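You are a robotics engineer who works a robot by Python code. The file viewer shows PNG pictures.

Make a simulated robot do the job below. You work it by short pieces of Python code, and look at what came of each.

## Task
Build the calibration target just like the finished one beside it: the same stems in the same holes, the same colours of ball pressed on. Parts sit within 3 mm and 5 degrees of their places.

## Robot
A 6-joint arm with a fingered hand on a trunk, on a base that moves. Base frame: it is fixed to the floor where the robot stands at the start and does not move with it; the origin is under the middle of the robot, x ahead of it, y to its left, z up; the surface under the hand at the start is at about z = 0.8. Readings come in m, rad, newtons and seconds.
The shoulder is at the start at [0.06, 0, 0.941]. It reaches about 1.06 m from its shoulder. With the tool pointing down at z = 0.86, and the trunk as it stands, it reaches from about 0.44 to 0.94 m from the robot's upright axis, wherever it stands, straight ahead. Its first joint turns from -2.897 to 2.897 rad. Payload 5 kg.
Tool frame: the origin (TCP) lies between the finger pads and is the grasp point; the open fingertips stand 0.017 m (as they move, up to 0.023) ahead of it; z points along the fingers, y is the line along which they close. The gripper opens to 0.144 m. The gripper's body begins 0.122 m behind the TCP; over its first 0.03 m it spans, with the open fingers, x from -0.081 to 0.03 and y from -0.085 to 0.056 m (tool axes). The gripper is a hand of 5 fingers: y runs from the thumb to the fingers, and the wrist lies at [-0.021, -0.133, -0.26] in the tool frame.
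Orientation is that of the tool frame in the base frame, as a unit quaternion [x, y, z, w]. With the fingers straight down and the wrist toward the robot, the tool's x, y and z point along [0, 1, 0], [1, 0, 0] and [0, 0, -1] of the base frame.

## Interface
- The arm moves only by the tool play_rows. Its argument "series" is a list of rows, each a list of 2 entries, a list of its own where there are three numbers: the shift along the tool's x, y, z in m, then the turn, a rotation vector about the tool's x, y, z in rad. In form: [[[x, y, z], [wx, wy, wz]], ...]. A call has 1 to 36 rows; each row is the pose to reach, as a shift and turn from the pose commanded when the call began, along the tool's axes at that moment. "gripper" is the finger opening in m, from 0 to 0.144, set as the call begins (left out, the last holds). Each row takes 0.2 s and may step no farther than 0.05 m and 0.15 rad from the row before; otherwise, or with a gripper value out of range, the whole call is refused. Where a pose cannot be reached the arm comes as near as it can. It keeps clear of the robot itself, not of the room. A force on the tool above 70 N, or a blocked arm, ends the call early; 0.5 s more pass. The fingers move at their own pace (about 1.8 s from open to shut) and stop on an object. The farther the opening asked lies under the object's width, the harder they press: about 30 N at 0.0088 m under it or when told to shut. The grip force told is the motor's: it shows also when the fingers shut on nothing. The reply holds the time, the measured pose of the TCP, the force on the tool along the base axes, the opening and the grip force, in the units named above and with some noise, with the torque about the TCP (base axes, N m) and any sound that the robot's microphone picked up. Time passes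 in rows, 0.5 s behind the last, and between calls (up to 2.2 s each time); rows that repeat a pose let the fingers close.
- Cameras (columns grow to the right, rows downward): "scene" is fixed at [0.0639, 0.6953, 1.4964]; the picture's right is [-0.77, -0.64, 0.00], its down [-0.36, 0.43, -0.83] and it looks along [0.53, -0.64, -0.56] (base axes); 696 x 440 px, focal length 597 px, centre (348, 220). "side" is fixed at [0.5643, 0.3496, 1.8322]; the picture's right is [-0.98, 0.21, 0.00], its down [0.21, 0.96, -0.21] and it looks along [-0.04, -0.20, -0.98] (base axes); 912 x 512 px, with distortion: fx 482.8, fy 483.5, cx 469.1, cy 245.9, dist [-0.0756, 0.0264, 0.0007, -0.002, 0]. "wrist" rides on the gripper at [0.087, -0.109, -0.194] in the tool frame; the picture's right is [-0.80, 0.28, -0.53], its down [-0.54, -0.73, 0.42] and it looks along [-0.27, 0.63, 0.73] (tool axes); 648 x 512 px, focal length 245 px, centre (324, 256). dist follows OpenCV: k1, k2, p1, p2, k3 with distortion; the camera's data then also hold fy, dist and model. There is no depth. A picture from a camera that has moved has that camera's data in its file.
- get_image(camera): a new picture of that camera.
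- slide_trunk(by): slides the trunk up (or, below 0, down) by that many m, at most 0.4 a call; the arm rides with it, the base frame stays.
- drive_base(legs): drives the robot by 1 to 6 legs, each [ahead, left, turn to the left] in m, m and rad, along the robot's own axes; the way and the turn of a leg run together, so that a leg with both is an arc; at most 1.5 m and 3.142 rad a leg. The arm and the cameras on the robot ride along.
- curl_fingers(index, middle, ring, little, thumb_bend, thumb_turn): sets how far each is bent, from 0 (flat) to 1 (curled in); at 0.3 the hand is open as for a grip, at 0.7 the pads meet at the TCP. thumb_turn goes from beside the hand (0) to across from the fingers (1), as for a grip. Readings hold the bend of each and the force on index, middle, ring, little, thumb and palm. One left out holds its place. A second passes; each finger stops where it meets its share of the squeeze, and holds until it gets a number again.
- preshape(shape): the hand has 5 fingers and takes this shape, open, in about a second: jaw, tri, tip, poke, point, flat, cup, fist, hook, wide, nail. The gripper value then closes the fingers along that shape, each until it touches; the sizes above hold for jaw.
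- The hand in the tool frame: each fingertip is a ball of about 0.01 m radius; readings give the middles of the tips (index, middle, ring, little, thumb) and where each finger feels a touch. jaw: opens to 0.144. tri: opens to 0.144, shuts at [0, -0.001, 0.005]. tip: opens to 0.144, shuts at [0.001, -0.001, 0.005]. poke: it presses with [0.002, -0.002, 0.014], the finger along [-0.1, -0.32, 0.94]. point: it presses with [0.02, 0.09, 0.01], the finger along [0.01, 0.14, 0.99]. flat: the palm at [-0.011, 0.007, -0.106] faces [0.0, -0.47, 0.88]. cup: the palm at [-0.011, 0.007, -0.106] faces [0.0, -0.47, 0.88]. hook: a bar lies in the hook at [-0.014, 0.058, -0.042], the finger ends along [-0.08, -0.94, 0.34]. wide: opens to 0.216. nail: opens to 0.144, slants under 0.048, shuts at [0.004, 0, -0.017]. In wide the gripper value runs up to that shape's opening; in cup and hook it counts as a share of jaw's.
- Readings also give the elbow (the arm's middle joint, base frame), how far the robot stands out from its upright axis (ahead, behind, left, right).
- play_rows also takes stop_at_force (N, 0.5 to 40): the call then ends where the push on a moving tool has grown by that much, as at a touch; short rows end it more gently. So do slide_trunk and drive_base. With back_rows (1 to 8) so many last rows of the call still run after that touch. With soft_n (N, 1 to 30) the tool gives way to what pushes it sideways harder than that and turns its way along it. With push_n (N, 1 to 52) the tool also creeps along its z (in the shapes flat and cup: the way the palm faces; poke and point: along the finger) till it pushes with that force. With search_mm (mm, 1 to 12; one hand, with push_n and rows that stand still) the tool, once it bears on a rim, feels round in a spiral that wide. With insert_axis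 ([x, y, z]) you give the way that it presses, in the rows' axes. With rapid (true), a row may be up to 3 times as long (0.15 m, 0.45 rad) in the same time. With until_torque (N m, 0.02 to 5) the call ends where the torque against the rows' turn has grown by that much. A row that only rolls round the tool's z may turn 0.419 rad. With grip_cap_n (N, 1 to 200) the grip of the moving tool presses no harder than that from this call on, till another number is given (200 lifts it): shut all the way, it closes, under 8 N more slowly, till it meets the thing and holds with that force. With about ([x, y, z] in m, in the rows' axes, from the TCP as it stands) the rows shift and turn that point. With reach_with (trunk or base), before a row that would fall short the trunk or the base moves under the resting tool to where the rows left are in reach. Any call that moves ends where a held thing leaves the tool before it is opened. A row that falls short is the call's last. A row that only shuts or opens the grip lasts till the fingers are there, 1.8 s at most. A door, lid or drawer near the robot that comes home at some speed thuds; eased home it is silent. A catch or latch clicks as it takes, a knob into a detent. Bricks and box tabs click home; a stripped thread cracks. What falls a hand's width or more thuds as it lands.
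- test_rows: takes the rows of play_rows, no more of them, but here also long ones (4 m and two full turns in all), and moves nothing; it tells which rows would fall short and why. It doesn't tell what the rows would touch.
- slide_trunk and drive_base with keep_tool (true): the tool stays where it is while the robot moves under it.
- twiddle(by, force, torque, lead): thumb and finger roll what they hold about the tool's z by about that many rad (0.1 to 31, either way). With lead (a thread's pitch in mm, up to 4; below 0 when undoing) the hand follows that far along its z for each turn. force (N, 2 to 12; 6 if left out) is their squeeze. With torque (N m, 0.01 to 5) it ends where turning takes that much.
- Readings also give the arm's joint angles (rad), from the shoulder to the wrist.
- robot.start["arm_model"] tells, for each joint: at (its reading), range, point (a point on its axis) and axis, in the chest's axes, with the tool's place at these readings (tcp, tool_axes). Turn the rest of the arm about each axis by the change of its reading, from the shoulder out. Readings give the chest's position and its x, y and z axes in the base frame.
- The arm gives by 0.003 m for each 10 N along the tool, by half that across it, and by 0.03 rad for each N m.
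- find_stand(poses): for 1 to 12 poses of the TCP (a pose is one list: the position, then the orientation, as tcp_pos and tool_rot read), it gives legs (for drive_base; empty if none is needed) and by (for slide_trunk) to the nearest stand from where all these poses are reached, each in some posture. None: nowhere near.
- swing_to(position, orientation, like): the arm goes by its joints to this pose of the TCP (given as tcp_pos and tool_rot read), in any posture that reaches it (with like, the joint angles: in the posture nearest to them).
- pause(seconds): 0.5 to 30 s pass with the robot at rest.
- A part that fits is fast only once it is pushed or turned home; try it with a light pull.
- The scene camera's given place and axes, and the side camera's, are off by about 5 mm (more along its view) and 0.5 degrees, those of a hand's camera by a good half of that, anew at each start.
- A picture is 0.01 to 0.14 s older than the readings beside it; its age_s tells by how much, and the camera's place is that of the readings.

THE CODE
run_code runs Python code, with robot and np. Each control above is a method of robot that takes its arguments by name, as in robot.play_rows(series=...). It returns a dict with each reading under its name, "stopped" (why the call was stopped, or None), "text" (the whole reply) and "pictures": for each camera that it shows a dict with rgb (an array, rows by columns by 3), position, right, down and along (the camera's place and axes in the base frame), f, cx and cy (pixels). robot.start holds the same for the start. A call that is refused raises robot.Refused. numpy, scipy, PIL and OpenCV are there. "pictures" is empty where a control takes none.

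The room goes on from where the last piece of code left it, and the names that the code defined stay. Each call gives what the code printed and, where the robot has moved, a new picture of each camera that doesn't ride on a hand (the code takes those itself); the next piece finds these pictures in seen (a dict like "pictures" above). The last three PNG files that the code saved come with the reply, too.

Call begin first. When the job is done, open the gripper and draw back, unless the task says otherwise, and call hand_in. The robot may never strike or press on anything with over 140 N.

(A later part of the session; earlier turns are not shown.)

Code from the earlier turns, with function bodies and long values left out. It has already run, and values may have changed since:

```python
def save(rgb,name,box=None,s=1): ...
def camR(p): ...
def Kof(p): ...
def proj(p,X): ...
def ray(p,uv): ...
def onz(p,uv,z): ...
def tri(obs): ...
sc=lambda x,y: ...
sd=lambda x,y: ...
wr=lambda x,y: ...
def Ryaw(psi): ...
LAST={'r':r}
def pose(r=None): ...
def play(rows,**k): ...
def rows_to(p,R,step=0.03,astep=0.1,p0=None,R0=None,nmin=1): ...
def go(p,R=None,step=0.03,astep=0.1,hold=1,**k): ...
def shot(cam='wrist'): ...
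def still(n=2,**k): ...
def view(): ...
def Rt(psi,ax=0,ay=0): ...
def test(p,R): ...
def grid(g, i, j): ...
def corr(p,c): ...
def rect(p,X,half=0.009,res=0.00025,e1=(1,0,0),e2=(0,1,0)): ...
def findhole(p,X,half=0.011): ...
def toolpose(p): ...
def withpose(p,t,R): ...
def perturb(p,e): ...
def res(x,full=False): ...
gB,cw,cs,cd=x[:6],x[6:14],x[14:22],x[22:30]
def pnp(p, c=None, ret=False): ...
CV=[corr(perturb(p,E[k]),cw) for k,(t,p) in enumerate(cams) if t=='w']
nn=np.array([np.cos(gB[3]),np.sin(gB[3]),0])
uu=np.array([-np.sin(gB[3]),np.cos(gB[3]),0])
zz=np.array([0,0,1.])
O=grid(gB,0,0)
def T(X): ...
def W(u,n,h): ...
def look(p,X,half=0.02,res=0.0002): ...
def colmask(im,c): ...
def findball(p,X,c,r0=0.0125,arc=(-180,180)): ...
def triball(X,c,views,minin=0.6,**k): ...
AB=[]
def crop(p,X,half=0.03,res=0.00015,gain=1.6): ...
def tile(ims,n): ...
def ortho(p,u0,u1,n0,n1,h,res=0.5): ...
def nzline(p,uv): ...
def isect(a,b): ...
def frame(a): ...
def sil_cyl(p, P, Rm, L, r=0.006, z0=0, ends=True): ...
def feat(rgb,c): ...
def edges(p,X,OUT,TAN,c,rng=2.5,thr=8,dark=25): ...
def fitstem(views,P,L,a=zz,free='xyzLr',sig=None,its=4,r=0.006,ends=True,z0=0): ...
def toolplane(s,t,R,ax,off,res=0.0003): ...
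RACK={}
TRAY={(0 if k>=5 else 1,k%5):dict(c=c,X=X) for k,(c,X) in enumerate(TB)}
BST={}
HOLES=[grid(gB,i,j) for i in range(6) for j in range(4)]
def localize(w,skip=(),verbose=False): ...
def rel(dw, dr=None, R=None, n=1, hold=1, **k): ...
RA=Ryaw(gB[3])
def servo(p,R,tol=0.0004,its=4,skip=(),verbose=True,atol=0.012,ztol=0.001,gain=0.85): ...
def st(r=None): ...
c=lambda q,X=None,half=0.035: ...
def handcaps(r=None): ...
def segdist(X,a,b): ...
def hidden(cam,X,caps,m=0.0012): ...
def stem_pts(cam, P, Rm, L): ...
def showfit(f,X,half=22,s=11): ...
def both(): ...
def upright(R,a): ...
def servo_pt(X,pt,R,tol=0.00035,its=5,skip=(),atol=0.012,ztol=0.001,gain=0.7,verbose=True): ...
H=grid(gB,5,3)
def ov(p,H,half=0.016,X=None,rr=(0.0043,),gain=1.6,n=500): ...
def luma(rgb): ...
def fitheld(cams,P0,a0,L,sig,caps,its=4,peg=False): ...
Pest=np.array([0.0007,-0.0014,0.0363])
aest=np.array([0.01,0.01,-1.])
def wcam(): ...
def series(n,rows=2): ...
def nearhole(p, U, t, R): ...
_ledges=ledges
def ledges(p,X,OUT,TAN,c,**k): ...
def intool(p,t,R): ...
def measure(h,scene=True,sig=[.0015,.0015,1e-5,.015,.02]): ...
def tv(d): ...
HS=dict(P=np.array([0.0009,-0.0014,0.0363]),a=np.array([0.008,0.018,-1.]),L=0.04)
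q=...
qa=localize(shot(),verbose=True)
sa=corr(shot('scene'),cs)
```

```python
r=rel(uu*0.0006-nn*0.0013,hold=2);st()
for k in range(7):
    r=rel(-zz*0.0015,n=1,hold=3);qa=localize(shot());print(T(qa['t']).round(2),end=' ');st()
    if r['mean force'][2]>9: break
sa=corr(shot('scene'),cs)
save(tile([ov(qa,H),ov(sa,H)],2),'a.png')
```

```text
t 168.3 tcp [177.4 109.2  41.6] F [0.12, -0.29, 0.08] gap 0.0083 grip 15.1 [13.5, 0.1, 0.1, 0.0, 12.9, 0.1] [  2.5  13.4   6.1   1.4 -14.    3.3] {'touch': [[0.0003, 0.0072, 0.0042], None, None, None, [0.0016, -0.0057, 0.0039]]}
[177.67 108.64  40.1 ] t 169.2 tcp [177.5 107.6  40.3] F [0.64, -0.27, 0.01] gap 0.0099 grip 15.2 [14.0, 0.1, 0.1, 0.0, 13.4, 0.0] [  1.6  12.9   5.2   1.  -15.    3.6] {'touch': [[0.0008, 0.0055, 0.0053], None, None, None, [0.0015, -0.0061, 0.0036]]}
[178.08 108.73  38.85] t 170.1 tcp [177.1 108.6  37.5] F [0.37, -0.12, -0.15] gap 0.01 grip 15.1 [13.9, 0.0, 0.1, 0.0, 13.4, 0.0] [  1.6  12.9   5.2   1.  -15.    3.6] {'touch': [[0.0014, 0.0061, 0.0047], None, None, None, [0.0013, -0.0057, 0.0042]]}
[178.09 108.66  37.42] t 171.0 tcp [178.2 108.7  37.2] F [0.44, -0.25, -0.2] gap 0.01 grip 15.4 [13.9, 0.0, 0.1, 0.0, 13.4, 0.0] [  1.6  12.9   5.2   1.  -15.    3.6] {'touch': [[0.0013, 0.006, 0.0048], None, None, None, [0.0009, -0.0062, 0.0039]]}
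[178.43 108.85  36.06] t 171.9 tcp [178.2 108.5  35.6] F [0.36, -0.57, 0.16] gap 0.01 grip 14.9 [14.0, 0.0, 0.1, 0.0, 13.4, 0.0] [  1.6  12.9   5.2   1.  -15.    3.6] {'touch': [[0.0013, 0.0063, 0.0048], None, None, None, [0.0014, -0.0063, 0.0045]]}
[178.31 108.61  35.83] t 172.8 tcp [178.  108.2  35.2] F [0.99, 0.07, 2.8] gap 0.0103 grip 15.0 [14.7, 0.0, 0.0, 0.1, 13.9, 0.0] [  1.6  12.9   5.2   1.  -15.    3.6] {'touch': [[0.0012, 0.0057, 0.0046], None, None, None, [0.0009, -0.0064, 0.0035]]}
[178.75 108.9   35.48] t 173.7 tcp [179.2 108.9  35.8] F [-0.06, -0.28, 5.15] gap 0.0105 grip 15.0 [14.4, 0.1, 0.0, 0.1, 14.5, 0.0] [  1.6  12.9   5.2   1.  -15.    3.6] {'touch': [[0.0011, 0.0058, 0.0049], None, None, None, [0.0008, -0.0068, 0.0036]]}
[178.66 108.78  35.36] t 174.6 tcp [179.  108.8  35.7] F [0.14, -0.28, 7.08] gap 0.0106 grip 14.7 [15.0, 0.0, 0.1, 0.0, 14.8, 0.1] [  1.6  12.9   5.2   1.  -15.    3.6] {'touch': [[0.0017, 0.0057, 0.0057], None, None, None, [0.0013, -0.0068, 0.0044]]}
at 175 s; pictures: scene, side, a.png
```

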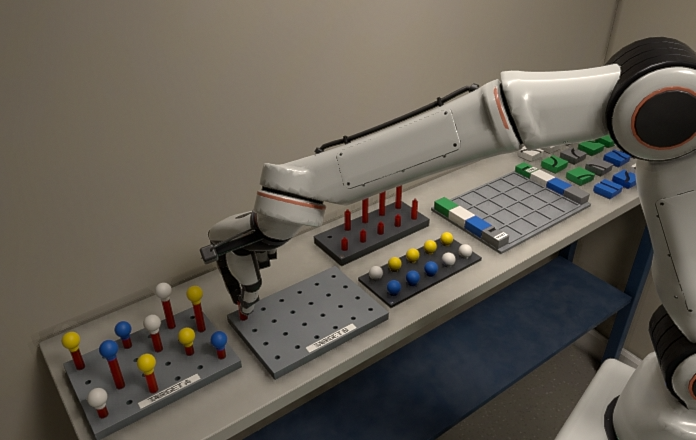

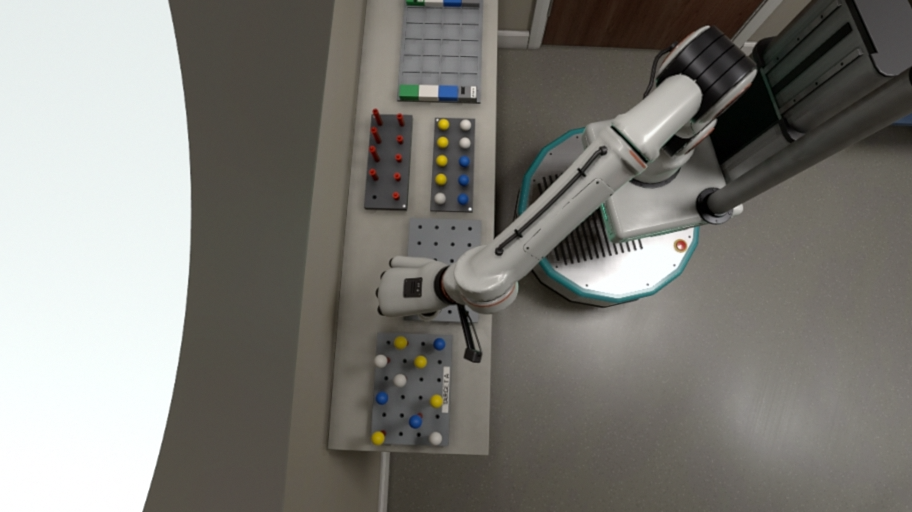

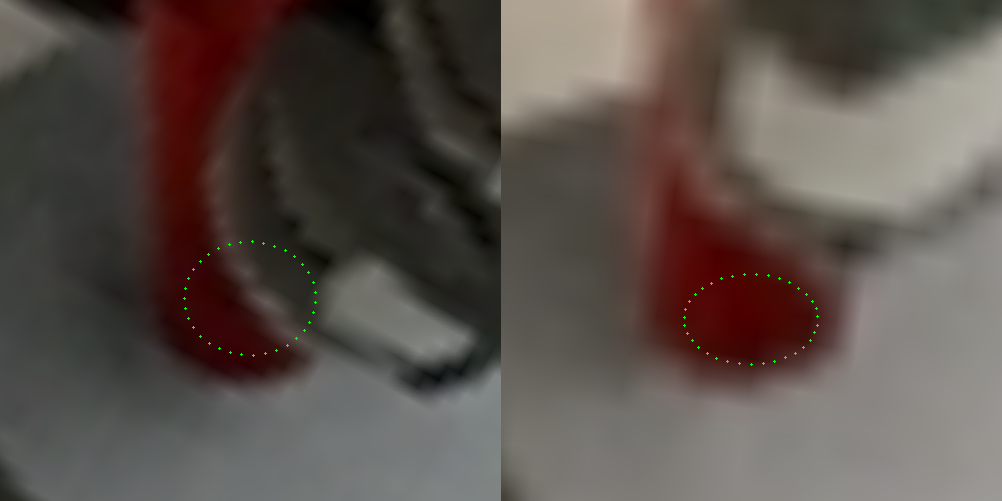

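```python
def st(r=None,pre=''):
    r=r or LAST['r'];ex={k:v for k,v in r.items() if k not in robot.start and k not in('mean force',"joints allow a turn about the tool's z of",'touch') and not k.startswith('stopped')}
    F=np.array(r.get('mean force',r['contact_force']))
    print(pre,'t',r['t'],'tcp',T(r['tcp_pos']).round(1),'F',tv(F/1000),'gap',r['finger_gap'],'grip',r['finger forces'][0],r['finger forces'][4],np.array(r['fingertips'])[[0,4]].ravel()*1000,ex)
for k in range(5):
    r=rel(-zz*0.0015,n=1,hold=3);qa=localize(shot());st(pre=T(qa['t']).round(2))
    if r['mean force'][2]>12.5: break
for k in range(12):
    r=rel(zz*0.0015,n=1,hold=3);qa=localize(shot());st(pre=T(qa['t']).round(2))
    if r['mean force'][2]<-2.5 or T(qa['t'])[2]>39: break
```

```text
[178.21 109.16  35.17] t 175.5 tcp [178.  109.6  35.2] F [ 0.03 -1.07  8.1 ] gap 0.0106 grip 14.3 15.2 [  1.6  12.9   5.2   1.2 -14.9   3.7] {}
[178.49 109.03  35.06] t 176.4 tcp [178.3 109.6  35. ] F [-0.57 -1.3  10.24] gap 0.0107 grip 14.6 15.4 [  1.6  12.9   5.2   0.4 -14.8   3.1] {}
[178.65 109.    34.66] t 177.3 tcp [179.7 108.4  34.2] F [-0.63 -1.06 13.23] gap 0.011 grip 15.1 16.1 [  1.6  12.9   5.2   0.3 -14.2   3.3] {}
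[178.53 108.91  35.  ] t 178.2 tcp [179.6 108.2  34.6] F [-0.06 -0.48 10.74] gap 0.01 grip 14.8 15.3 [  1.6  12.9   5.2   0.3 -14.2   4.1] {}
[178.41 108.8   35.13] t 179.1 tcp [178.4 108.3  35.9] F [0.15 0.1  8.75] gap 0.0098 grip 14.7 14.6 [  1.6  12.9   5.2   0.8 -13.7   4.1] {}
[178.47 109.19  35.59] t 180.1 tcp [178.3 108.7  36.1] F [ 0.19 -0.52  6.21] gap 0.0096 grip 14.3 14.3 [  1.6  12.9   5.2   0.8 -13.7   4.1] {}
[177.57 109.2   35.67] t 181.0 tcp [177.7 108.1  35.2] F [0.89 0.35 4.04] gap 0.0095 grip 13.9 14.0 [  1.6  12.9   5.2   0.8 -13.7   4.1] {}
[177.93 109.2   35.78] t 181.9 tcp [178.  108.1  35.3] F [0.28 0.   2.6 ] gap 0.0094 grip 13.6 13.6 [  1.6  12.9   5.2   0.8 -13.7   4.1] {}
[177.46 108.67  35.93] t 182.8 tcp [177.6 107.6  35.5] F [0.15 0.17 1.18] gap 0.0095 grip 13.5 13.2 [  2.2  13.5   6.1   0.8 -13.7   4.1] {}
[177.31 108.35  37.24] t 183.7 tcp [177.2 108.5  36.8] F [-0.08  0.49 -0.25] gap 0.0093 grip 13.3 12.8 [  0.1  13.9   6.1   0.8 -13.7   4.1] {}
[177.65 108.28  38.84] t 184.7 tcp [177.9 108.1  37.9] F [ 0.08  0.28 -0.16] gap 0.0093 grip 13.4 12.9 [  0.1  13.9   6.1   0.8 -13.7   4.1] {}
[177.71 108.16  40.4 ] t 185.6 tcp [177.6 107.8  40.7] F [ 0.16  0.33 -0.29] gap 0.0093 grip 13.5 12.9 [  0.1  13.9   6.1   0.8 -13.7   4.1] {}
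at 186 s; pictures: scene, side
```

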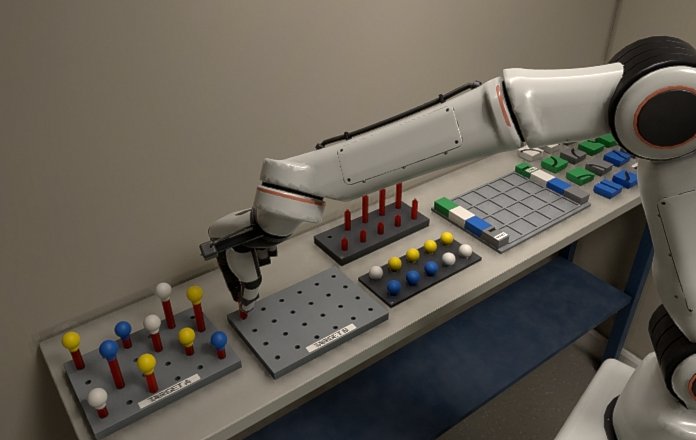

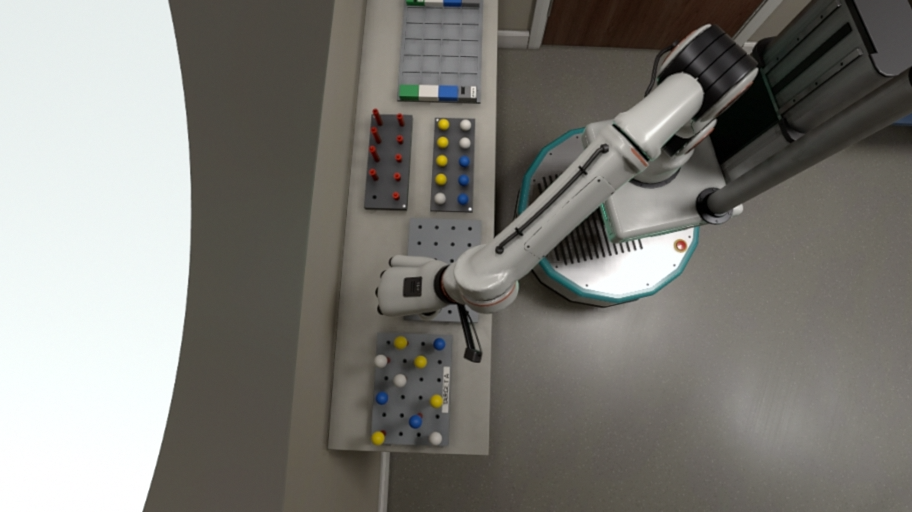

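```python
r=rel(-zz*0.005+uu*0.0007,n=3,hold=2);st()
r=still(4,grip_cap_n=30);st()
for k in range(10):
    r=rel(-zz*0.0025,n=1,hold=3);qa=localize(shot());st(pre=T(qa['t']).round(2))
    if r['mean force'][2]>24: break
r=still(5);st()
for k in range(14):
    r=rel(zz*(0.003 if r['mean force'][2]>6 else 0.0015),n=1,hold=3);qa=localize(shot());st(pre=T(qa['t']).round(2))
    if r['mean force'][2]<-2.5 or T(qa['t'])[2]>38: break
```

```text
t 186.7 tcp [178.4 108.5  35.5] F [0.47 0.51 0.65] gap 0.0104 grip 14.1 13.3 [  1.2  13.4   5.2   0.8 -15.3   2.8] {}
 t 187.6 tcp [178.6 108.4  35.5] F [-0.24  0.91  0.22] gap 0.0094 grip 26.2 25.5 [  2.2  13.    5.5   0.1 -13.8   3.6] {}
[178.47 108.36  35.41] t 188.5 tcp [178.4 108.2  35.2] F [0.58 0.81 3.24] gap 0.0095 grip 28.7 28.2 [  2.2  13.    5.5   0.1 -13.8   3.6] {}
[178.51 108.81  35.2 ] t 189.4 tcp [178.5 108.7  35. ] F [0.6  0.06 6.95] gap 0.0094 grip 29.5 29.5 [  2.2  13.    5.5   0.3 -13.3   3.2] {}
[178.65 108.86  34.84] t 190.3 tcp [179.3 109.3  35.3] F [ 0.07 -0.6  11.9 ] gap 0.0095 grip 30.3 30.7 [  2.2  13.    5.5   0.3 -13.3   3.2] {}
[178.81 108.87  34.72] t 191.2 tcp [179.4 109.4  35.1] F [-0.45 -0.99 15.45] gap 0.0095 grip 30.5 31.6 [  2.2  13.    5.5   0.3 -13.3   3.2] {}
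[179.06 109.    34.26] t 192.1 tcp [179.6 109.5  34.8] F [-1.36 -1.54 20.23] gap 0.0094 grip 30.6 32.8 [  2.2  13.    5.5   0.3 -13.3   3.2] {}
[179.3  109.08  34.07] t 193.0 tcp [180.7 109.   33.5] F [-1.93 -2.57 23.53] gap 0.0095 grip 30.5 33.7 [  2.2  13.    5.5   0.3 -13.3   3.2] {}
[179.47 109.1   33.82] t 193.9 tcp [180.8 109.   33.3] F [-2.63 -2.91 26.96] gap 0.0095 grip 30.5 34.1 [  1.9  12.3   5.    0.3 -13.3   3.2] {}
 t 195.0 tcp [180.8 109.   33.3] F [-2.39 -3.2  26.7 ] gap 0.0095 grip 30.6 34.1 [  1.9  12.3   5.    0.3 -13.3   3.2] {}
[179.44 109.07  34.09] t 195.9 tcp [180.8 109.   33.5] F [-1.86 -2.12 22.34] gap 0.0095 grip 30.3 33.0 [  1.9  12.3   5.    0.3 -13.3   3.2] {}
[179.32 109.01  34.28] t 196.8 tcp [180.7 109.   33.8] F [-0.92 -1.06 16.91] gap 0.0095 grip 30.3 31.8 [  1.9  12.3   5.    0.3 -13.3   3.2] {}
[179.25 108.97  34.54] t 197.7 tcp [180.6 108.9  34. ] F [-0.   -0.09 12.02] gap 0.0094 grip 30.2 30.6 [  1.9  12.3   5.    0.3 -13.3   3.2] {}
[179.11 108.86  34.72] t 198.6 tcp [179.6 109.5  34.6] F [-0.08  0.11  8.5 ] gap 0.0092 grip 29.9 29.7 [  1.9  12.3   5.    0.3 -13.3   3.2] {}
[178.82 108.55  35.14] t 199.5 tcp [179.3 109.2  34.9] F [0.67 0.8  3.56] gap 0.0091 grip 29.3 28.8 [  1.9  12.3   5.   -0.8 -14.8   3.4] {}
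[178.5  108.35  35.09] t 200.4 tcp [180.3 108.9  33.8] F [0.71 1.04 2.46] gap 0.0091 grip 29.3 28.0 [  1.9  12.3   5.   -0.8 -14.8   3.4] {}
[178.8  108.54  35.62] t 201.3 tcp [179.2 108.3  35.5] F [0.15 1.42 0.04] gap 0.0091 grip 28.9 27.7 [  1.9  12.3   5.   -0.8 -14.8   3.4] {}
[178.49 108.43  37.39] t 202.2 tcp [178.8 107.5  36.6] F [ 0.38  1.33 -0.65] gap 0.0091 grip 28.9 27.5 [  1.9  12.3   5.   -0.8 -14.8   3.4] {}
[178.4  108.4   39.17] t 203.1 tcp [178.5 109.4  38.5] F [-0.16  1.16 -0.17] gap 0.0091 grip 28.9 27.5 [  1.9  12.3   5.   -0.8 -14.8   3.4] {}
at 203 s; pictures: scene, side
```

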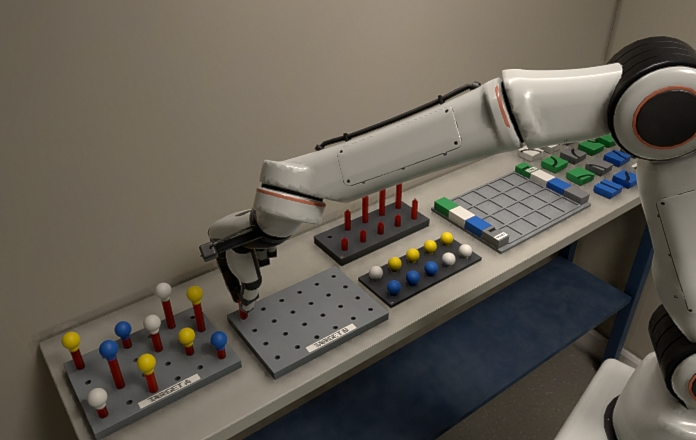

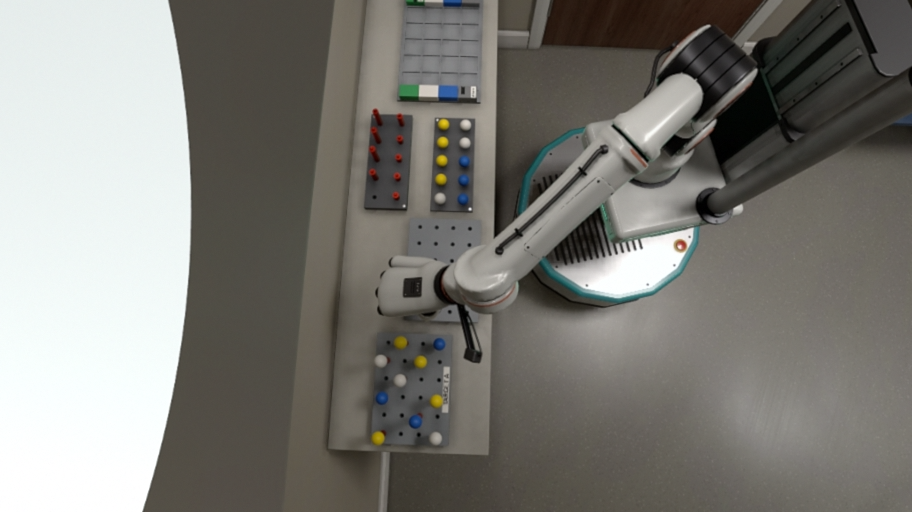

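```python
r=rel(-zz*0.005-nn*0.0003,n=3,hold=2);st()
r=still(4,grip_cap_n=8);st()
r=still(5,gripper=0.022);st()
r=rel(zz*0.035,n=4,hold=1);st()
def fitstemL(views,P,L,free='xyzLab',its=4,r=0.006,top=True):
    global edges
    old=edges;edges=lambda p,X,o,t,c,rng=2.5:_ledges(p,X,o,t,c,rng=rng,sign=1)
    try: return fitstem(views,P,L,free=free,its=its,r=r)
    finally: edges=old
vs=[]
for p_,dps in(((120,70,90),0),((100,100,90),-40),((170,90,100),30)):
    go(W(*p_),Ryaw(gB[3]+np.radians(dps)),hold=3);vs.append(localize(shot()))
go(W(40,120,90),RA,hold=3);vs.append(localize(shot()));vs.append(corr(shot('scene'),cs))
f=fitstemL(vs,H,0.04,'xyzLrab');print(tv(f['P']-H),f['L'],f['r'],f['a'],f['nv'],f['med'])
for c_,X in AB[:5]:
    t=T(X);f=fitstemL(CV+vs,W(t[0],t[1],0),(t[2]-17)/1000,free='xyzrab');print(T(f['P']).round(1),round(f['r']*1000,2),f['a'].round(3),f['nv'],f['n'],round(f['med'],2))
save(tile([crop(v,H+zz*0.025,0.035,0.00014) for v in vs],3),'a.png')
```

```text
t 204.2 tcp [178.1 107.9  35. ] F [0.58 1.72 2.06] gap 0.0091 grip 29.6 28.0 [  1.5  12.9   4.7  -0.8 -14.8   3.4] {}
 t 205.4 tcp [178.5 108.1  35.4] F [0.82 0.9  2.99] gap 0.0084 grip 8.9 8.1 [  2.2  13.8   5.7  -1.5 -15.    4.3] {}
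 t 207.4 tcp [179.  108.6  34.2] F [ 0.05 -0.03  0.83] gap 0.022 grip 0.0 0.0 [  0.7  21.9   6.4  -1.2 -22.7   3.5] {}
 t 208.7 tcp [178.8 107.5  69.3] F [ 0.17 -0.15 -0.5 ] gap 0.022 grip 0.1 0.1 [  0.7  21.9   6.4  -1.2 -22.7   3.5] {}
[-0.22 -0.26 -0.08] 0.04003020105230229 0.0061170059347022835 [ 0.0029 -0.0007  1.    ] 5 0.09324068736121076
[247.3 124.    0.1] 6.13 [0.001 0.003 1.   ] 19 1924 0.11
[246.9  52.1   0.1] 6.19 [0.007 0.013 1.   ] 15 449 0.09
[283.5 159.8   0.2] 6.23 [0.    0.001 1.   ] 19 1328 0.11
[283.   87.9   0.3] 6.24 [0.01  0.015 1.   ] 15 565 0.1
[319.1 123.7   0.1] 6.2 [0.004 0.007 1.   ] 16 1118 0.1
at 217 s; pictures: scene, side, a.png
```

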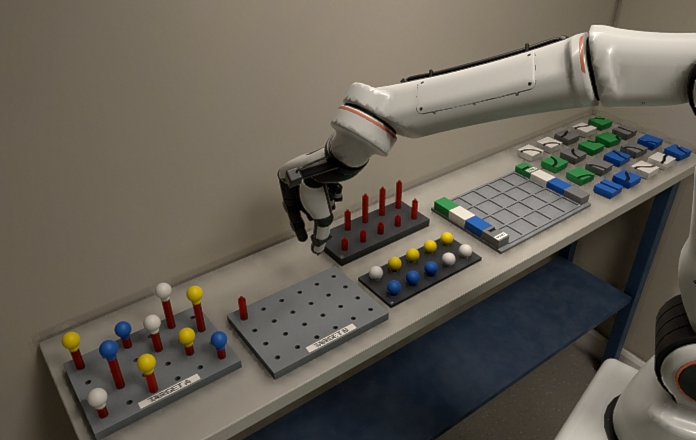

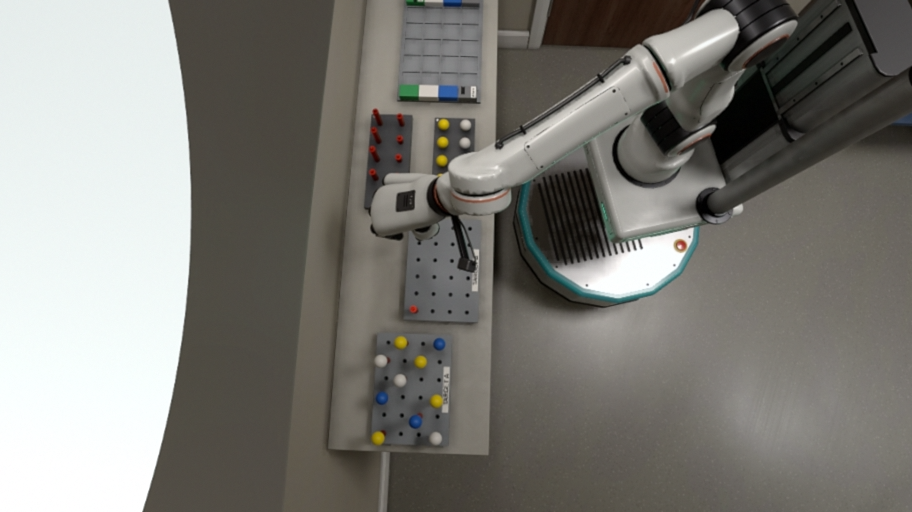

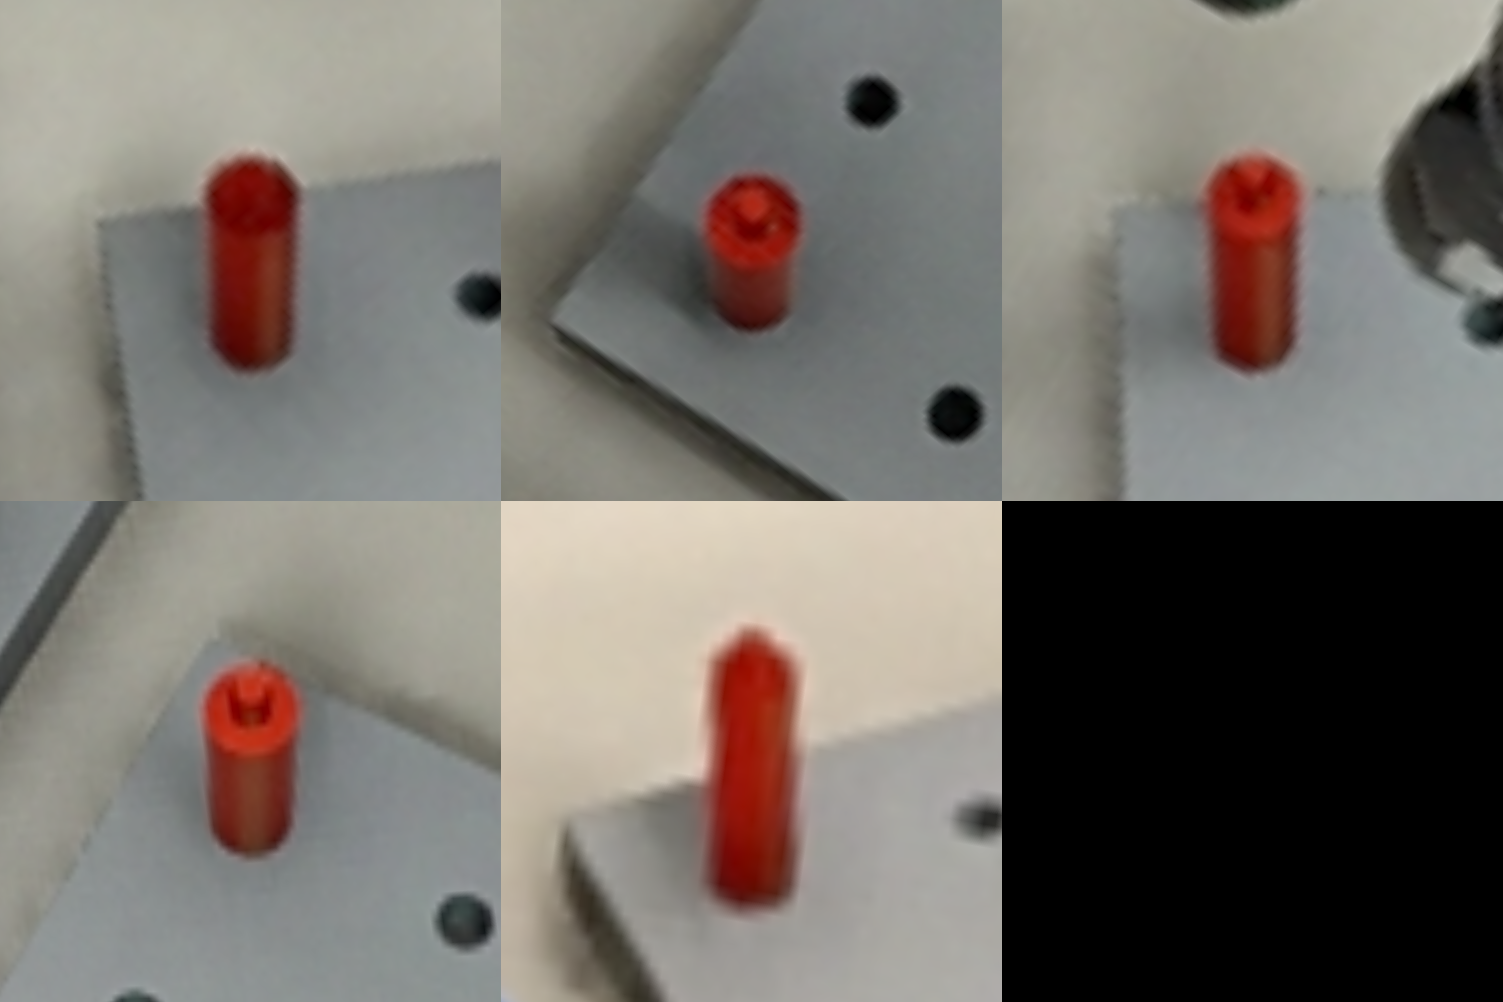

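```python
BST[(5,3)]=dict(P=H.copy(),L=40)
def capsgap(gap):
    y=gap/2+0.0105;return handcaps({'fingertips':[[0.001,y,0.006],0*zz,0*zz,0*zz,[0,-y-0.0005,0.004]]})+[(np.array([0.087,-0.109,-0.194]),np.array([0,-0.11,-0.2]),0.03)]
def obstacles(rack,bst,bball,tray):
    ob=[]
    for nm,d in(('R',rack),('B',bst)):
        for k,s in d.items():
            P=s['P'].copy();P[2]=O[2]
            for h in np.arange(4,s['L']-1,3): ob.append((nm+str(k),P+zz*h/1000,0.0065))
            ob.append((nm+str(k),P+zz*(s['L']+4)/1000,0.003))
    for k,X in bball.items(): ob.append(('Bb'+str(k),X,0.012))
    for k,b in tray.items(): ob.append(('T'+str(k),b['X'],0.012))
    for c_,X in AB: ob.append(('A',X,0.012))
    return ob
def clear(t,R,gap,ob,excl=(),ups=(0,0.01,0.02,0.035,0.05)):
    ob=[o for o in ob if o[0] not in excl];X=np.array([o[1] for o in ob]);rr=np.array([o[2] for o in ob]);best=(1,None)
    for up in ups:
        Y=(X-t-zz*up)@R
        for a,b,r in capsgap(gap):
            d=segdist(Y,a,b)-r-rr;k=d.argmin()
            if d[k]<best[0]: best=(d[k],ob[k][0])
    for a,b,r in capsgap(gap):
        d=min(277-T(t+R@a)[1],277-T(t+R@b)[1])/1000-r
        if d<best[0]: best=(d,'wall')
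    return round(best[0]*1000,1),best[1]
Ry=lambda d:Ryaw(gB[3]+np.radians(d))
GH={20:0.0195,40:0.036,60:0.049}
PLAN=[((1,1),(2,2)),((1,2),(1,3)),((0,0),(1,1)),((0,1),(5,0)),((1,3),(0,2)),((1,4),(4,1)),((0,2),(0,0)),((0,3),(3,3)),((0,4),(3,0))]
rk=dict(RACK);bs=dict(BST)
for k,hh in PLAN:
    s=rk.pop(k);P_=s['P'].copy();P_[2]=O[2]+GH[s['L']];ob=obstacles(rk,bs,{},TRAY)
    print(k,hh,s['L'],'pick',[(d,clear(P_,Ry(d),0.022,ob)) for d in(0,20)])
    print('     ',[(d,clear(grid(gB,*hh)+zz*GH[s['L']],Ry(d),0.022,ob)) for d in(0,15,25,35,45,60,75)]);bs[hh]=dict(P=grid(gB,*hh),L=s['L'])
```

```text
(1, 1) (2, 2) 40 pick [(0, (np.float64(7.4), 'wall')), (20, (np.float64(-2.4), 'wall'))]
      [(0, (np.float64(89.6), 'B(5, 3)')), (15, (np.float64(80.3), 'B(5, 3)')), (25, (np.float64(74.2), 'B(5, 3)')), (35, (np.float64(68.7), 'B(5, 3)')), (45, (np.float64(64.2), 'B(5, 3)')), (60, (np.float64(60.0), 'B(5, 3)')), (75, (np.float64(60.3), 'B(5, 3)'))]
(1, 2) (1, 3) 60 pick [(0, (np.float64(7.2), 'wall')), (20, (np.float64(-2.6), 'wall'))]
      [(0, (np.float64(22.2), 'B(2, 2)')), (15, (np.float64(27.9), 'B(2, 2)')), (25, (np.float64(31.6), 'B(2, 2)')), (35, (np.float64(35.4), 'B(2, 2)')), (45, (np.float64(38.6), 'B(2, 2)')), (60, (np.float64(33.2), 'B(2, 2)')), (75, (np.float64(27.6), 'B(2, 2)'))]
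(0, 0) (1, 1) 20 pick [(0, (np.float64(30.5), 'R(0, 1)')), (20, (np.float64(24.9), 'R(0, 1)'))]
      [(0, (np.float64(8.8), 'B(1, 3)')), (15, (np.float64(6.7), 'B(2, 2)')), (25, (np.float64(0.5), 'B(2, 2)')), (35, (np.float64(-4.0), 'B(2, 2)')), (45, (np.float64(-4.4), 'B(2, 2)')), (60, (np.float64(2.4), 'B(2, 2)')), (75, (np.float64(5.5), 'B(2, 2)'))]
(0, 1) (5, 0) 20 pick [(0, (np.float64(21.2), 'R(1, 3)')), (20, (np.float64(25.0), 'R(0, 2)'))]
      [(0, (np.float64(43.3), 'A')), (15, (np.float64(33.0), 'A')), (25, (np.float64(27.1), 'A')), (35, (np.float64(22.9), 'A')), (45, (np.float64(21.0), 'A')), (60, (np.float64(23.0), 'A')), (75, (np.float64(21.7), 'A'))]
(1, 3) (0, 2) 60 pick [(0, (np.float64(7.1), 'wall')), (20, (np.float64(-2.8), 'wall'))]
      [(0, (np.float64(17.3), 'B(1, 3)')), (15, (np.float64(8.0), 'B(1, 3)')), (25, (np.float64(2.6), 'B(1, 3)')), (35, (np.float64(-1.2), 'B(1, 3)')), (45, (np.float64(-1.6), 'B(1, 3)')), (60, (np.float64(3.7), 'B(1, 3)')), (75, (np.float64(12.3), 'B(1, 3)'))]
(1, 4) (4, 1) 60 pick [(0, (np.float64(6.7), 'wall')), (20, (np.float64(-3.1), 'wall'))]
      [(0, (np.float64(30.4), 'B(5, 0)')), (15, (np.float64(33.8), 'B(5, 3)')), (25, (np.float64(33.2), 'B(5, 3)')), (35, (np.float64(34.3), 'B(5, 3)')), (45, (np.float64(37.0), 'B(5, 3)')), (60, (np.float64(39.8), 'B(5, 0)')), (75, (np.float64(34.7), 'B(5, 0)'))]
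(0, 2) (0, 0) 20 pick [(0, (np.float64(30.5), 'R(0, 3)')), (20, (np.float64(25.0), 'R(0, 3)'))]
      [(0, (np.float64(8.8), 'B(0, 2)')), (15, (np.float64(8.1), 'B(0, 2)')), (25, (np.float64(6.7), 'B(1, 1)')), (35, (np.float64(0.4), 'B(0, 2)')), (45, (np.float64(-1.0), 'B(0, 2)')), (60, (np.float64(7.3), 'B(1, 1)')), (75, (np.float64(7.1), 'B(0, 2)'))]
(0, 3) (3, 3) 20 pick [(0, (np.float64(11.2), 'R(0, 4)')), (20, (np.float64(18.5), 'R(0, 4)'))]
      [(0, (np.float64(9.7), 'B(1, 3)')), (15, (np.float64(7.9), 'B(2, 2)')), (25, (np.float64(2.0), 'B(2, 2)')), (35, (np.float64(-2.9), 'B(2, 2)')), (45, (np.float64(-5.3), 'B(2, 2)')), (60, (np.float64(-2.1), 'B(2, 2)')), (75, (np.float64(6.0), 'B(2, 2)'))]
(0, 4) (3, 0) 40 pick [(0, (np.float64(50.7), 'T(1, 4)')), (20, (np.float64(46.9), 'wall'))]
      [(0, (np.float64(16.7), 'B(4, 1)')), (15, (np.float64(6.2), 'B(4, 1)')), (25, (np.float64(-0.5), 'B(4, 1)')), (35, (np.float64(-5.5), 'B(4, 1)')), (45, (np.float64(-5.9), 'B(4, 1)')), (60, (np.float64(1.2), 'B(4, 1)')), (75, (np.float64(2.4), 'B(4, 1)'))]
at 217 s; pictures: none, as the robot has not moved
```

```python
def cur(): return T(LAST['r']['tcp_pos'])
def travel(u,n,h,R,hs):
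    c0=cur()
    if c0[2]<hs-3: go(W(c0[0],c0[1]-(1 if c0[1]>200 else 0),hs),step=0.015,hold=0)
    if c0[1]>195: go(W(c0[0],190,max(hs,c0[2])),step=0.015,hold=0)
    r=go(W(u,min(n,192),hs),R,step=0.03,hold=1);assert not r['stopped']
    if n>192:
        r=go(W(u,n-1,hs),R,step=0.008,stop_at_force=6);assert not r['stopped']
    r=go(W(u,n-(1 if n>192 else 0),h),R,step=0.012,stop_at_force=5);assert not r['stopped']
def pick_stem(k):
    s=RACK[k];L=s['L'];P_=s['P'].copy();P_[2]=O[2];u,n,_=T(P_)
    assert abs(LAST['r']['finger_gap']-0.022)<0.003
    travel(u,n,L+6+24,RA,105)
    fx=np.array(LAST['r']['fingertips'])[[0,4]].mean(0);go_=np.array([0.0006,-0.0003,0])
    q=servo_pt(P_+zz*(L+28)/1000,go_,RA,tol=0.0008,its=3,ztol=0.003,verbose=False)
    tg=P_+zz*GH[L];r=rel(tg-q['t']-q['R']@go_,n=6,R=q['R'],stop_at_force=4);assert not r['stopped']
    q=servo_pt(tg,go_,RA,tol=0.0005,its=4,skip=[('s',k)],verbose=False);print('grasp err',tv(q['err']),q['info'][:3])
    r=still(6,gripper=0.0,grip_cap_n=15);r=still(2);st()
    assert 0.007<r['finger_gap']<0.013 and r['finger forces'][0]>8
    q=localize(shot(),[('s',k)])
    h=dict(P=q['R'].T@(P_-q['t'])-[0,0,0.0007],a=q['R'].T@zz,L=L/1000);print('in hand',h['P']*1000)
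    r=rel(zz*0.016,n=5,R=q['R'],hold=0,stop_at_force=6);assert not r['stopped'];RACK.pop(k)
    r=rel(zz*0.02,n=2,R=q['R'],hold=1);st();assert r['finger forces'][0]>8
    return h
def over_hole(h,hh,R=None):
    R=RA if R is None else R
    H=grid(gB,*hh);tip=h['P']-h['a']*0.011;t=T(H-R@tip)
    travel(t[0],t[1],t[2]+22,R,tip[2]*1000+82)
    still(1);q=measure(h,sig=[.0015,.0015,.0004,.02,.03]);g=q['g'];print('held',(g['tip']*1000).round(2),g['a'].round(3),g['n'],g['sd'][:3]*1000)
    h['P']=g['P'];h['a']=g['a'];return q
def insert(h,hh,tries=5):
    H=grid(gB,*hh);offs=[(0,0),(0,0),(0.6,-0.7),(-0.6,0.7),(0.7,0.6),(-0.7,-0.6)]
    for tr in range(tries):
        of=(offs[tr][0]*uu+offs[tr][1]*nn)/1000
        for k in range(7):
            q=measure(h);g=q['g'];hv=0.012 if (k<1 and tr==0) else 0.004;d=H+of+zz*hv-q['tip']
            h['P']=0.5*(h['P']+g['P'])
            if hv<0.01 and np.linalg.norm(d[:2])<(0.0004 if k<4 else 0.0006) and abs(d[2])<0.002: break
            if abs(d[2])<0.001: d[2]=0
            rel(d*([.7,.7,1] if np.linalg.norm(d)<0.002 else 1),R=q['R'],hold=2)
        print(' try',tr,k,tv(d),(g['tip']*1000).round(2),g['a'].round(3),g['n'])
        r=rel(-zz*(q['tip'][2]-H[2]+0.0055),n=6,R=q['R'],stop_at_force=2.5)
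        qa=localize(shot());dep=tv(qa['t']+qa['R']@g['tip']-H);print('  tip',dep,end='');st()
        if dep[2]<-3: break
        LOG.append(ov(qa,H));LOG.append(ov(corr(shot('scene'),cs),H))
        rel(zz*0.004,n=2,R=q['R'],hold=2)
    else: return False
    # centre the pinch over the hole and seat the stem
    pin=np.array(LAST['r']['fingertips'])[[0,4]].mean(0)*0.5+0.5*np.array([0.0008,-0.0005,0.0045]);d=H-qa['t']-qa['R']@pin;d[2]=0
    d*=min(1,0.0015/np.linalg.norm(d))*0.7
    r=rel(d-zz*(0.011+dep[2]/1000+0.004),n=6,R=qa['R'],stop_at_force=6)
    qa=localize(shot());dep=tv(qa['t']+qa['R']@g['P']-H);print('  shoulder',dep,end='');st()
    return abs(dep[2])<2 and r['contact_force'][2]>1.0
def release_stem(h,hh):
    H=grid(gB,*hh)
    r=still(3,grip_cap_n=8);r=still(5,gripper=0.022);st()
    r=rel(zz*0.012,n=3,hold=0);r=rel(zz*0.03,n=2,hold=1)
    BST[hh]=dict(P=H.copy(),L=round(h['L']*1000))
LOG=[]
HS=pick_stem((1,1));q=over_hole(HS,(2,2))
save(tile(showfit(q['g'],np.array([0,0,0.025]),half=26,s=10),2),'a.png')
```

```text
grasp err [ 0.44 -0.1   0.47] (3, 0, 6)
 t 228.9 tcp [-108.5  213.    34.2] F [-0.53  0.38  0.27] gap 0.0073 grip 14.2 13.4 [  2.4  11.3   6.6  -0.1 -15.5   3.1] {}
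in hand [ 0.8825 -0.3188 34.6684]
 t 231.1 tcp [-108.   211.2   71.4] F [-0.24  0.27  0.2 ] gap 0.0073 grip 13.8 13.7 [  2.4  11.3   6.6  -0.1 -15.5   3.1] {}
held [ 1.34 -1.22 45.54] [ 0.018 -0.012 -1.   ] [41, 64] [0.2135 0.3672 0.2942]
at 239 s; pictures: scene, side, a.png
```

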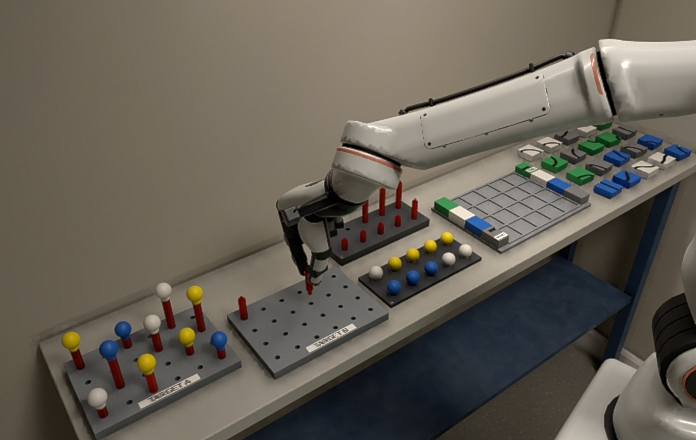

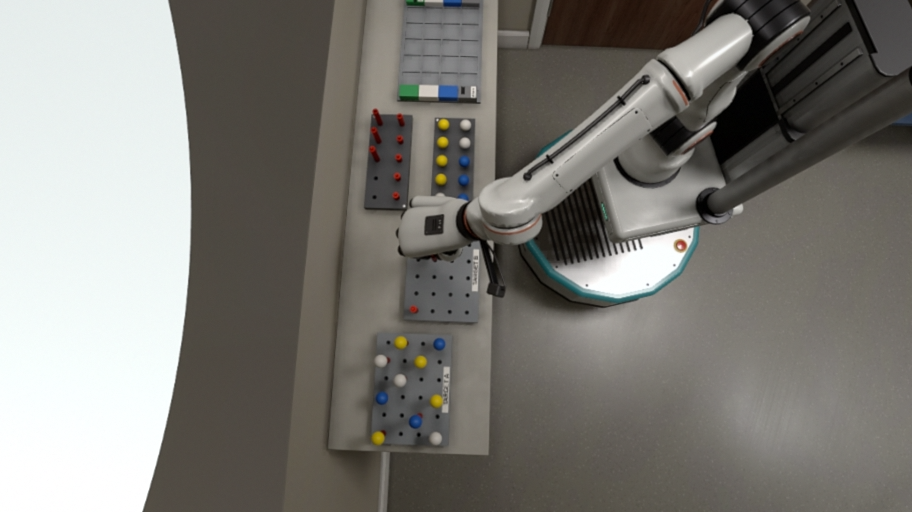

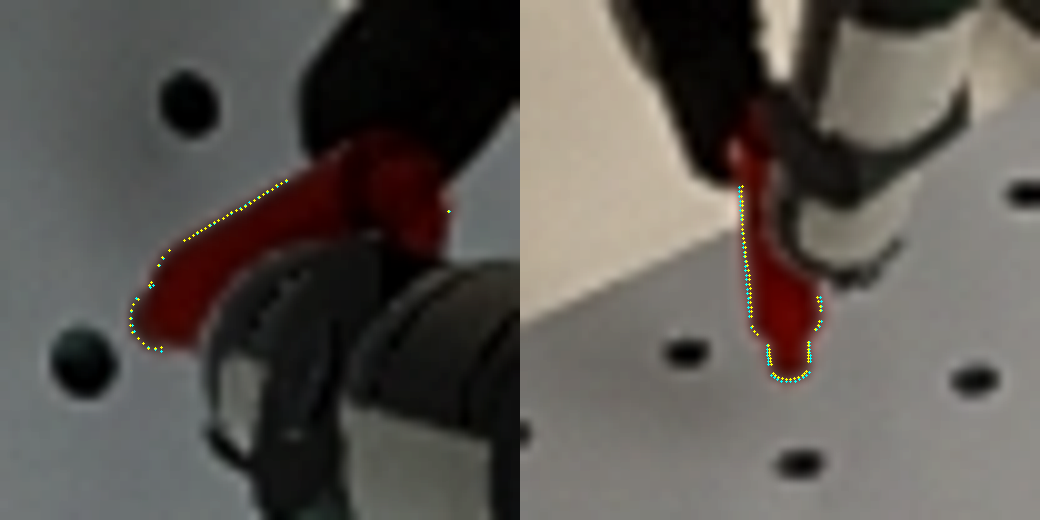

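```python
LOG=[];ok=insert(HS,(2,2));print(ok)
if ok: release_stem(HS,(2,2))
if LOG: save(tile(LOG,4),'a.png',None,0.7)
```

```text
try 0 2 [0.13 0.06 0.72] [ 1.44 -1.45 45.55] [ 0.012 -0.007 -1.   ] [32, 51]
  tip [ 0.1   0.37 -4.31] t 241.9 tcp [70.3 73.2 40.5] F [0.61 0.78 0.  ] gap 0.0066 grip 14.3 14.2 [  2.4  11.3   6.6   1.7 -15.6   4.1] {}
STOPPED: stopped in row 7: the force on the tool changed by as much as was asked; the commanded pose now lies on the row's line, as far along as the tool got
  shoulder [ 0.15 -0.11  0.27] t 243.8 tcp [69.7 74.  34.1] F [-1.16  0.29  2.  ] gap 0.0066 grip 14.5 14.3 [  2.4  11.3   6.6   1.7 -15.6   4.1] {}
True
 t 246.8 tcp [69.8 74.  33.8] F [-0.12 -0.01  0.43] gap 0.0211 grip 0.0 0.1 [  1.8  20.4   5.8  -0.1 -22.5   4.8] {}
at 249 s; pictures: scene, side
```

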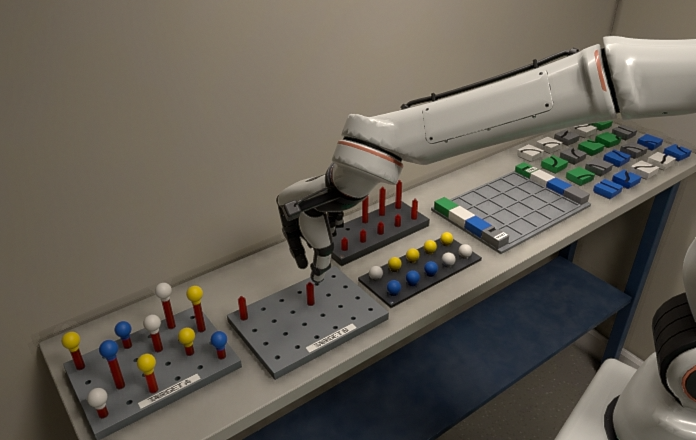

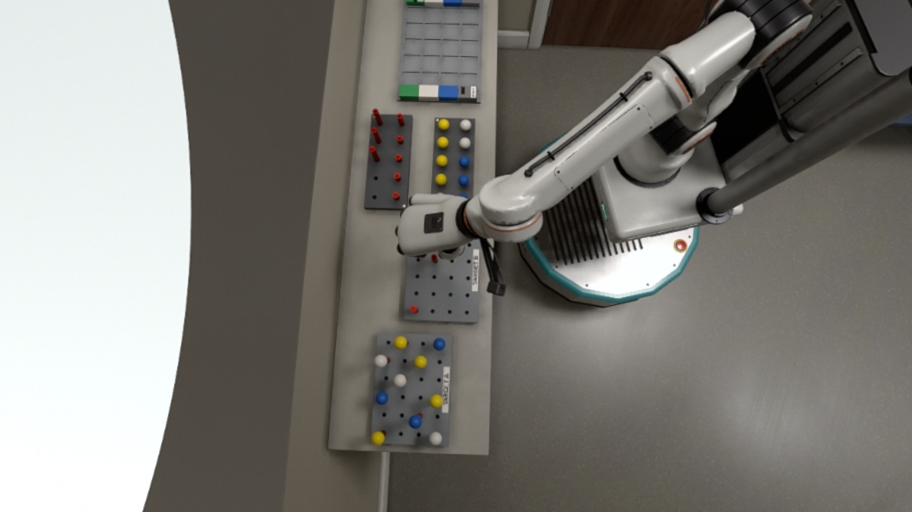

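```python
def pick_stem(k):
    s=RACK[k];L=s['L'];P_=s['P'].copy();P_[2]=O[2];u,n,_=T(P_)
    assert abs(LAST['r']['finger_gap']-0.022)<0.004
    travel(u,n,L+6+24,RA,105)
    go_=np.array([0.0008,-0.0006,0])
    q=servo_pt(P_+zz*(L+28)/1000,go_,RA,tol=0.0008,its=3,ztol=0.003,verbose=False)
    tg=P_+zz*GH[L];r=rel(tg-q['t']-q['R']@go_,n=6,R=q['R'],stop_at_force=4);assert not r['stopped']
    q=servo_pt(tg,go_,RA,tol=0.0005,its=4,skip=[('s',k)],verbose=False);print('grasp err',tv(q['err']),q['info'][:3])
    r=still(6,gripper=0.0,grip_cap_n=15);r=still(2);st()
    assert 0.005<r['finger_gap']<0.013 and r['finger forces'][0]>8
    q=localize(shot(),[('s',k)])
    h=dict(P=q['R'].T@(P_-q['t'])-[0,0,0.0007],a=q['R'].T@zz,L=L/1000);print('in hand',h['P']*1000)
    r=rel(zz*0.016,n=5,R=q['R'],hold=0,stop_at_force=6);assert not r['stopped'];RACK.pop(k)
    r=rel(zz*0.02,n=2,R=q['R'],hold=1);st();assert r['finger forces'][0]>8
    return h
def do_stem(k,hh):
    global HS,LOG
    LOG=[];HS=pick_stem(k);q=over_hole(HS,hh);g=q['g']
    save(tile(showfit(g,g['P']-[0,0,0.01],half=26,s=9),2),'a.png')
    assert np.abs(g['a'][:2]).max()<0.06 and g['med']<0.3 and sum(g['n'])>30
    ok=insert(HS,hh);print('ok',ok)
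    if ok: release_stem(HS,hh)
    if LOG: save(tile(LOG,4),'b.png',None,0.7)
    return ok
do_stem((1,2),(1,3))
```

```text
grasp err [ 0.44  0.01 -0.1 ] (1, 1, 5)
 t 261.1 tcp [-153.9  214.7   48.9] F [-0.12  0.6  -0.13] gap 0.0089 grip 14.2 13.5 [  1.7  12.1   5.5   0.1 -16.3   3.8] {}
in hand [ 1.1703 -0.7986 48.2757]
 t 263.5 tcp [-152.4  213.1   84.5] F [0.32 0.02 1.2 ] gap 0.0088 grip 13.9 13.6 [  1.7  12.1   5.5   0.1 -16.3   3.8] {}
held [ 1.3  -1.88 58.65] [ 0.016 -0.018 -1.   ] [73, 96] [0.4989 0.7369 0.3366]
 try 0 4 [ 0.57 -0.14  0.22] [ 1.31 -2.22 58.63] [ 0.022 -0.016 -1.   ] [57, 83]
  tip [-0.18  0.13 -6.22] t 275.6 tcp [ 34.9 109.3  51.5] F [-0.05 -0.19 -0.7 ] gap 0.0088 grip 13.8 13.6 [  1.7  12.1   5.5   0.1 -16.3   3.8] {}
STOPPED: stopped in row 7: the force on the tool changed by as much as was asked; the commanded pose now lies on the row's line, as far along as the tool got
  shoulder [ 0.33 -0.02  0.08] t 277.7 tcp [ 34.8 109.   46.8] F [0.24 0.15 0.9 ] gap 0.0088 grip 14.1 13.9 [  1.7  12.1   5.5   0.1 -16.3   3.8] {}
ok False
at 278 s; pictures: scene, side, a.png
```

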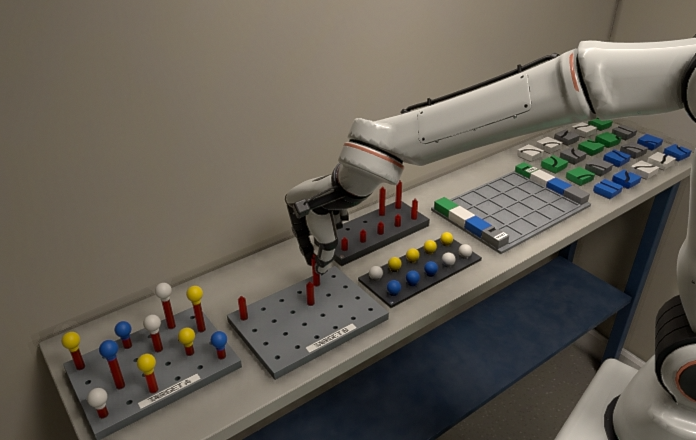

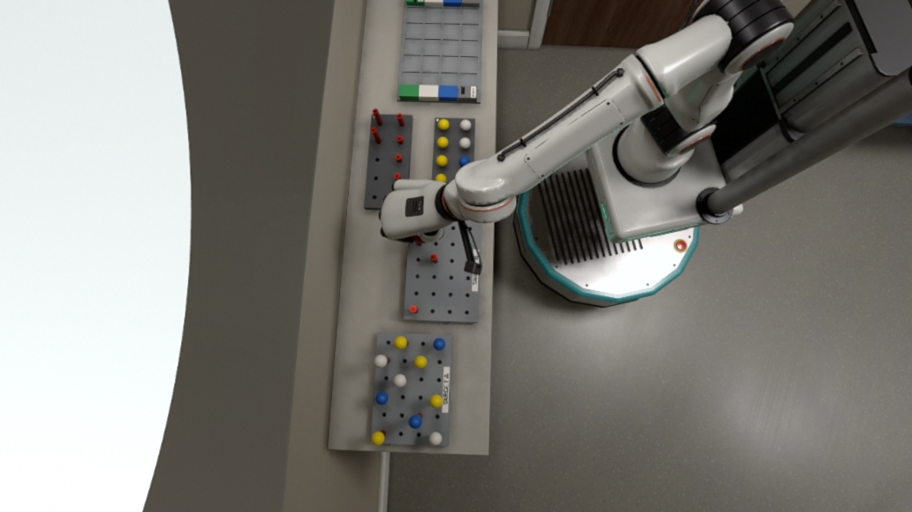

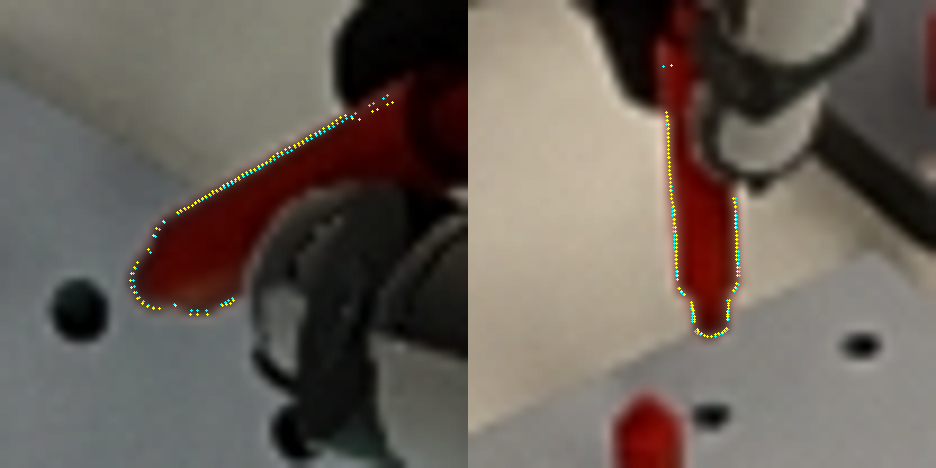

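```python
release_stem(HS,(1,3))
_insert=insert
def insert(h,hh,tries=5):
    _insert(h,hh,tries);r=LAST['r'];q=localize(shot());dep=tv(q['t']+q['R']@h['P']-grid(gB,*hh))
    return abs(dep[2])<1.5 and np.hypot(dep[0],dep[1])<2.5
LOG=[];HS=pick_stem((0,0));q=over_hole(HS,(1,1));g=q['g']
save(tile(showfit(g,g['P']-[0,0,0.005],half=26,s=9),2),'a.png')
```

```text
t 280.6 tcp [ 34.9 109.1  46.5] F [-0.    0.06  0.7 ] gap 0.0237 grip 0.0 0.0 [  1.1  20.9   5.7   0.1 -22.    4.5] {}
grasp err [-0.27  0.11 -0.23] (7, 4, 3)
 t 295.2 tcp [-63.5 163.5  20.7] F [0.18 0.15 0.03] gap 0.0087 grip 13.4 12.7 [  2.1  13.5   6.3   0.7 -14.    4.2] {}
in hand [ 0.545  -0.5778 19.067 ]
 t 297.8 tcp [-64.4 162.6  55.3] F [ 0.41 -1.24 -0.1 ] gap 0.0086 grip 13.2 13.1 [  2.1  13.5   6.3   0.6 -14.5   3.6] {}
held [ 1.3  -0.39 29.81] [ 0.006  0.002 -1.   ] [27, 36] [0.2732 0.4201 0.403 ]
at 304 s; pictures: scene, side, a.png
```

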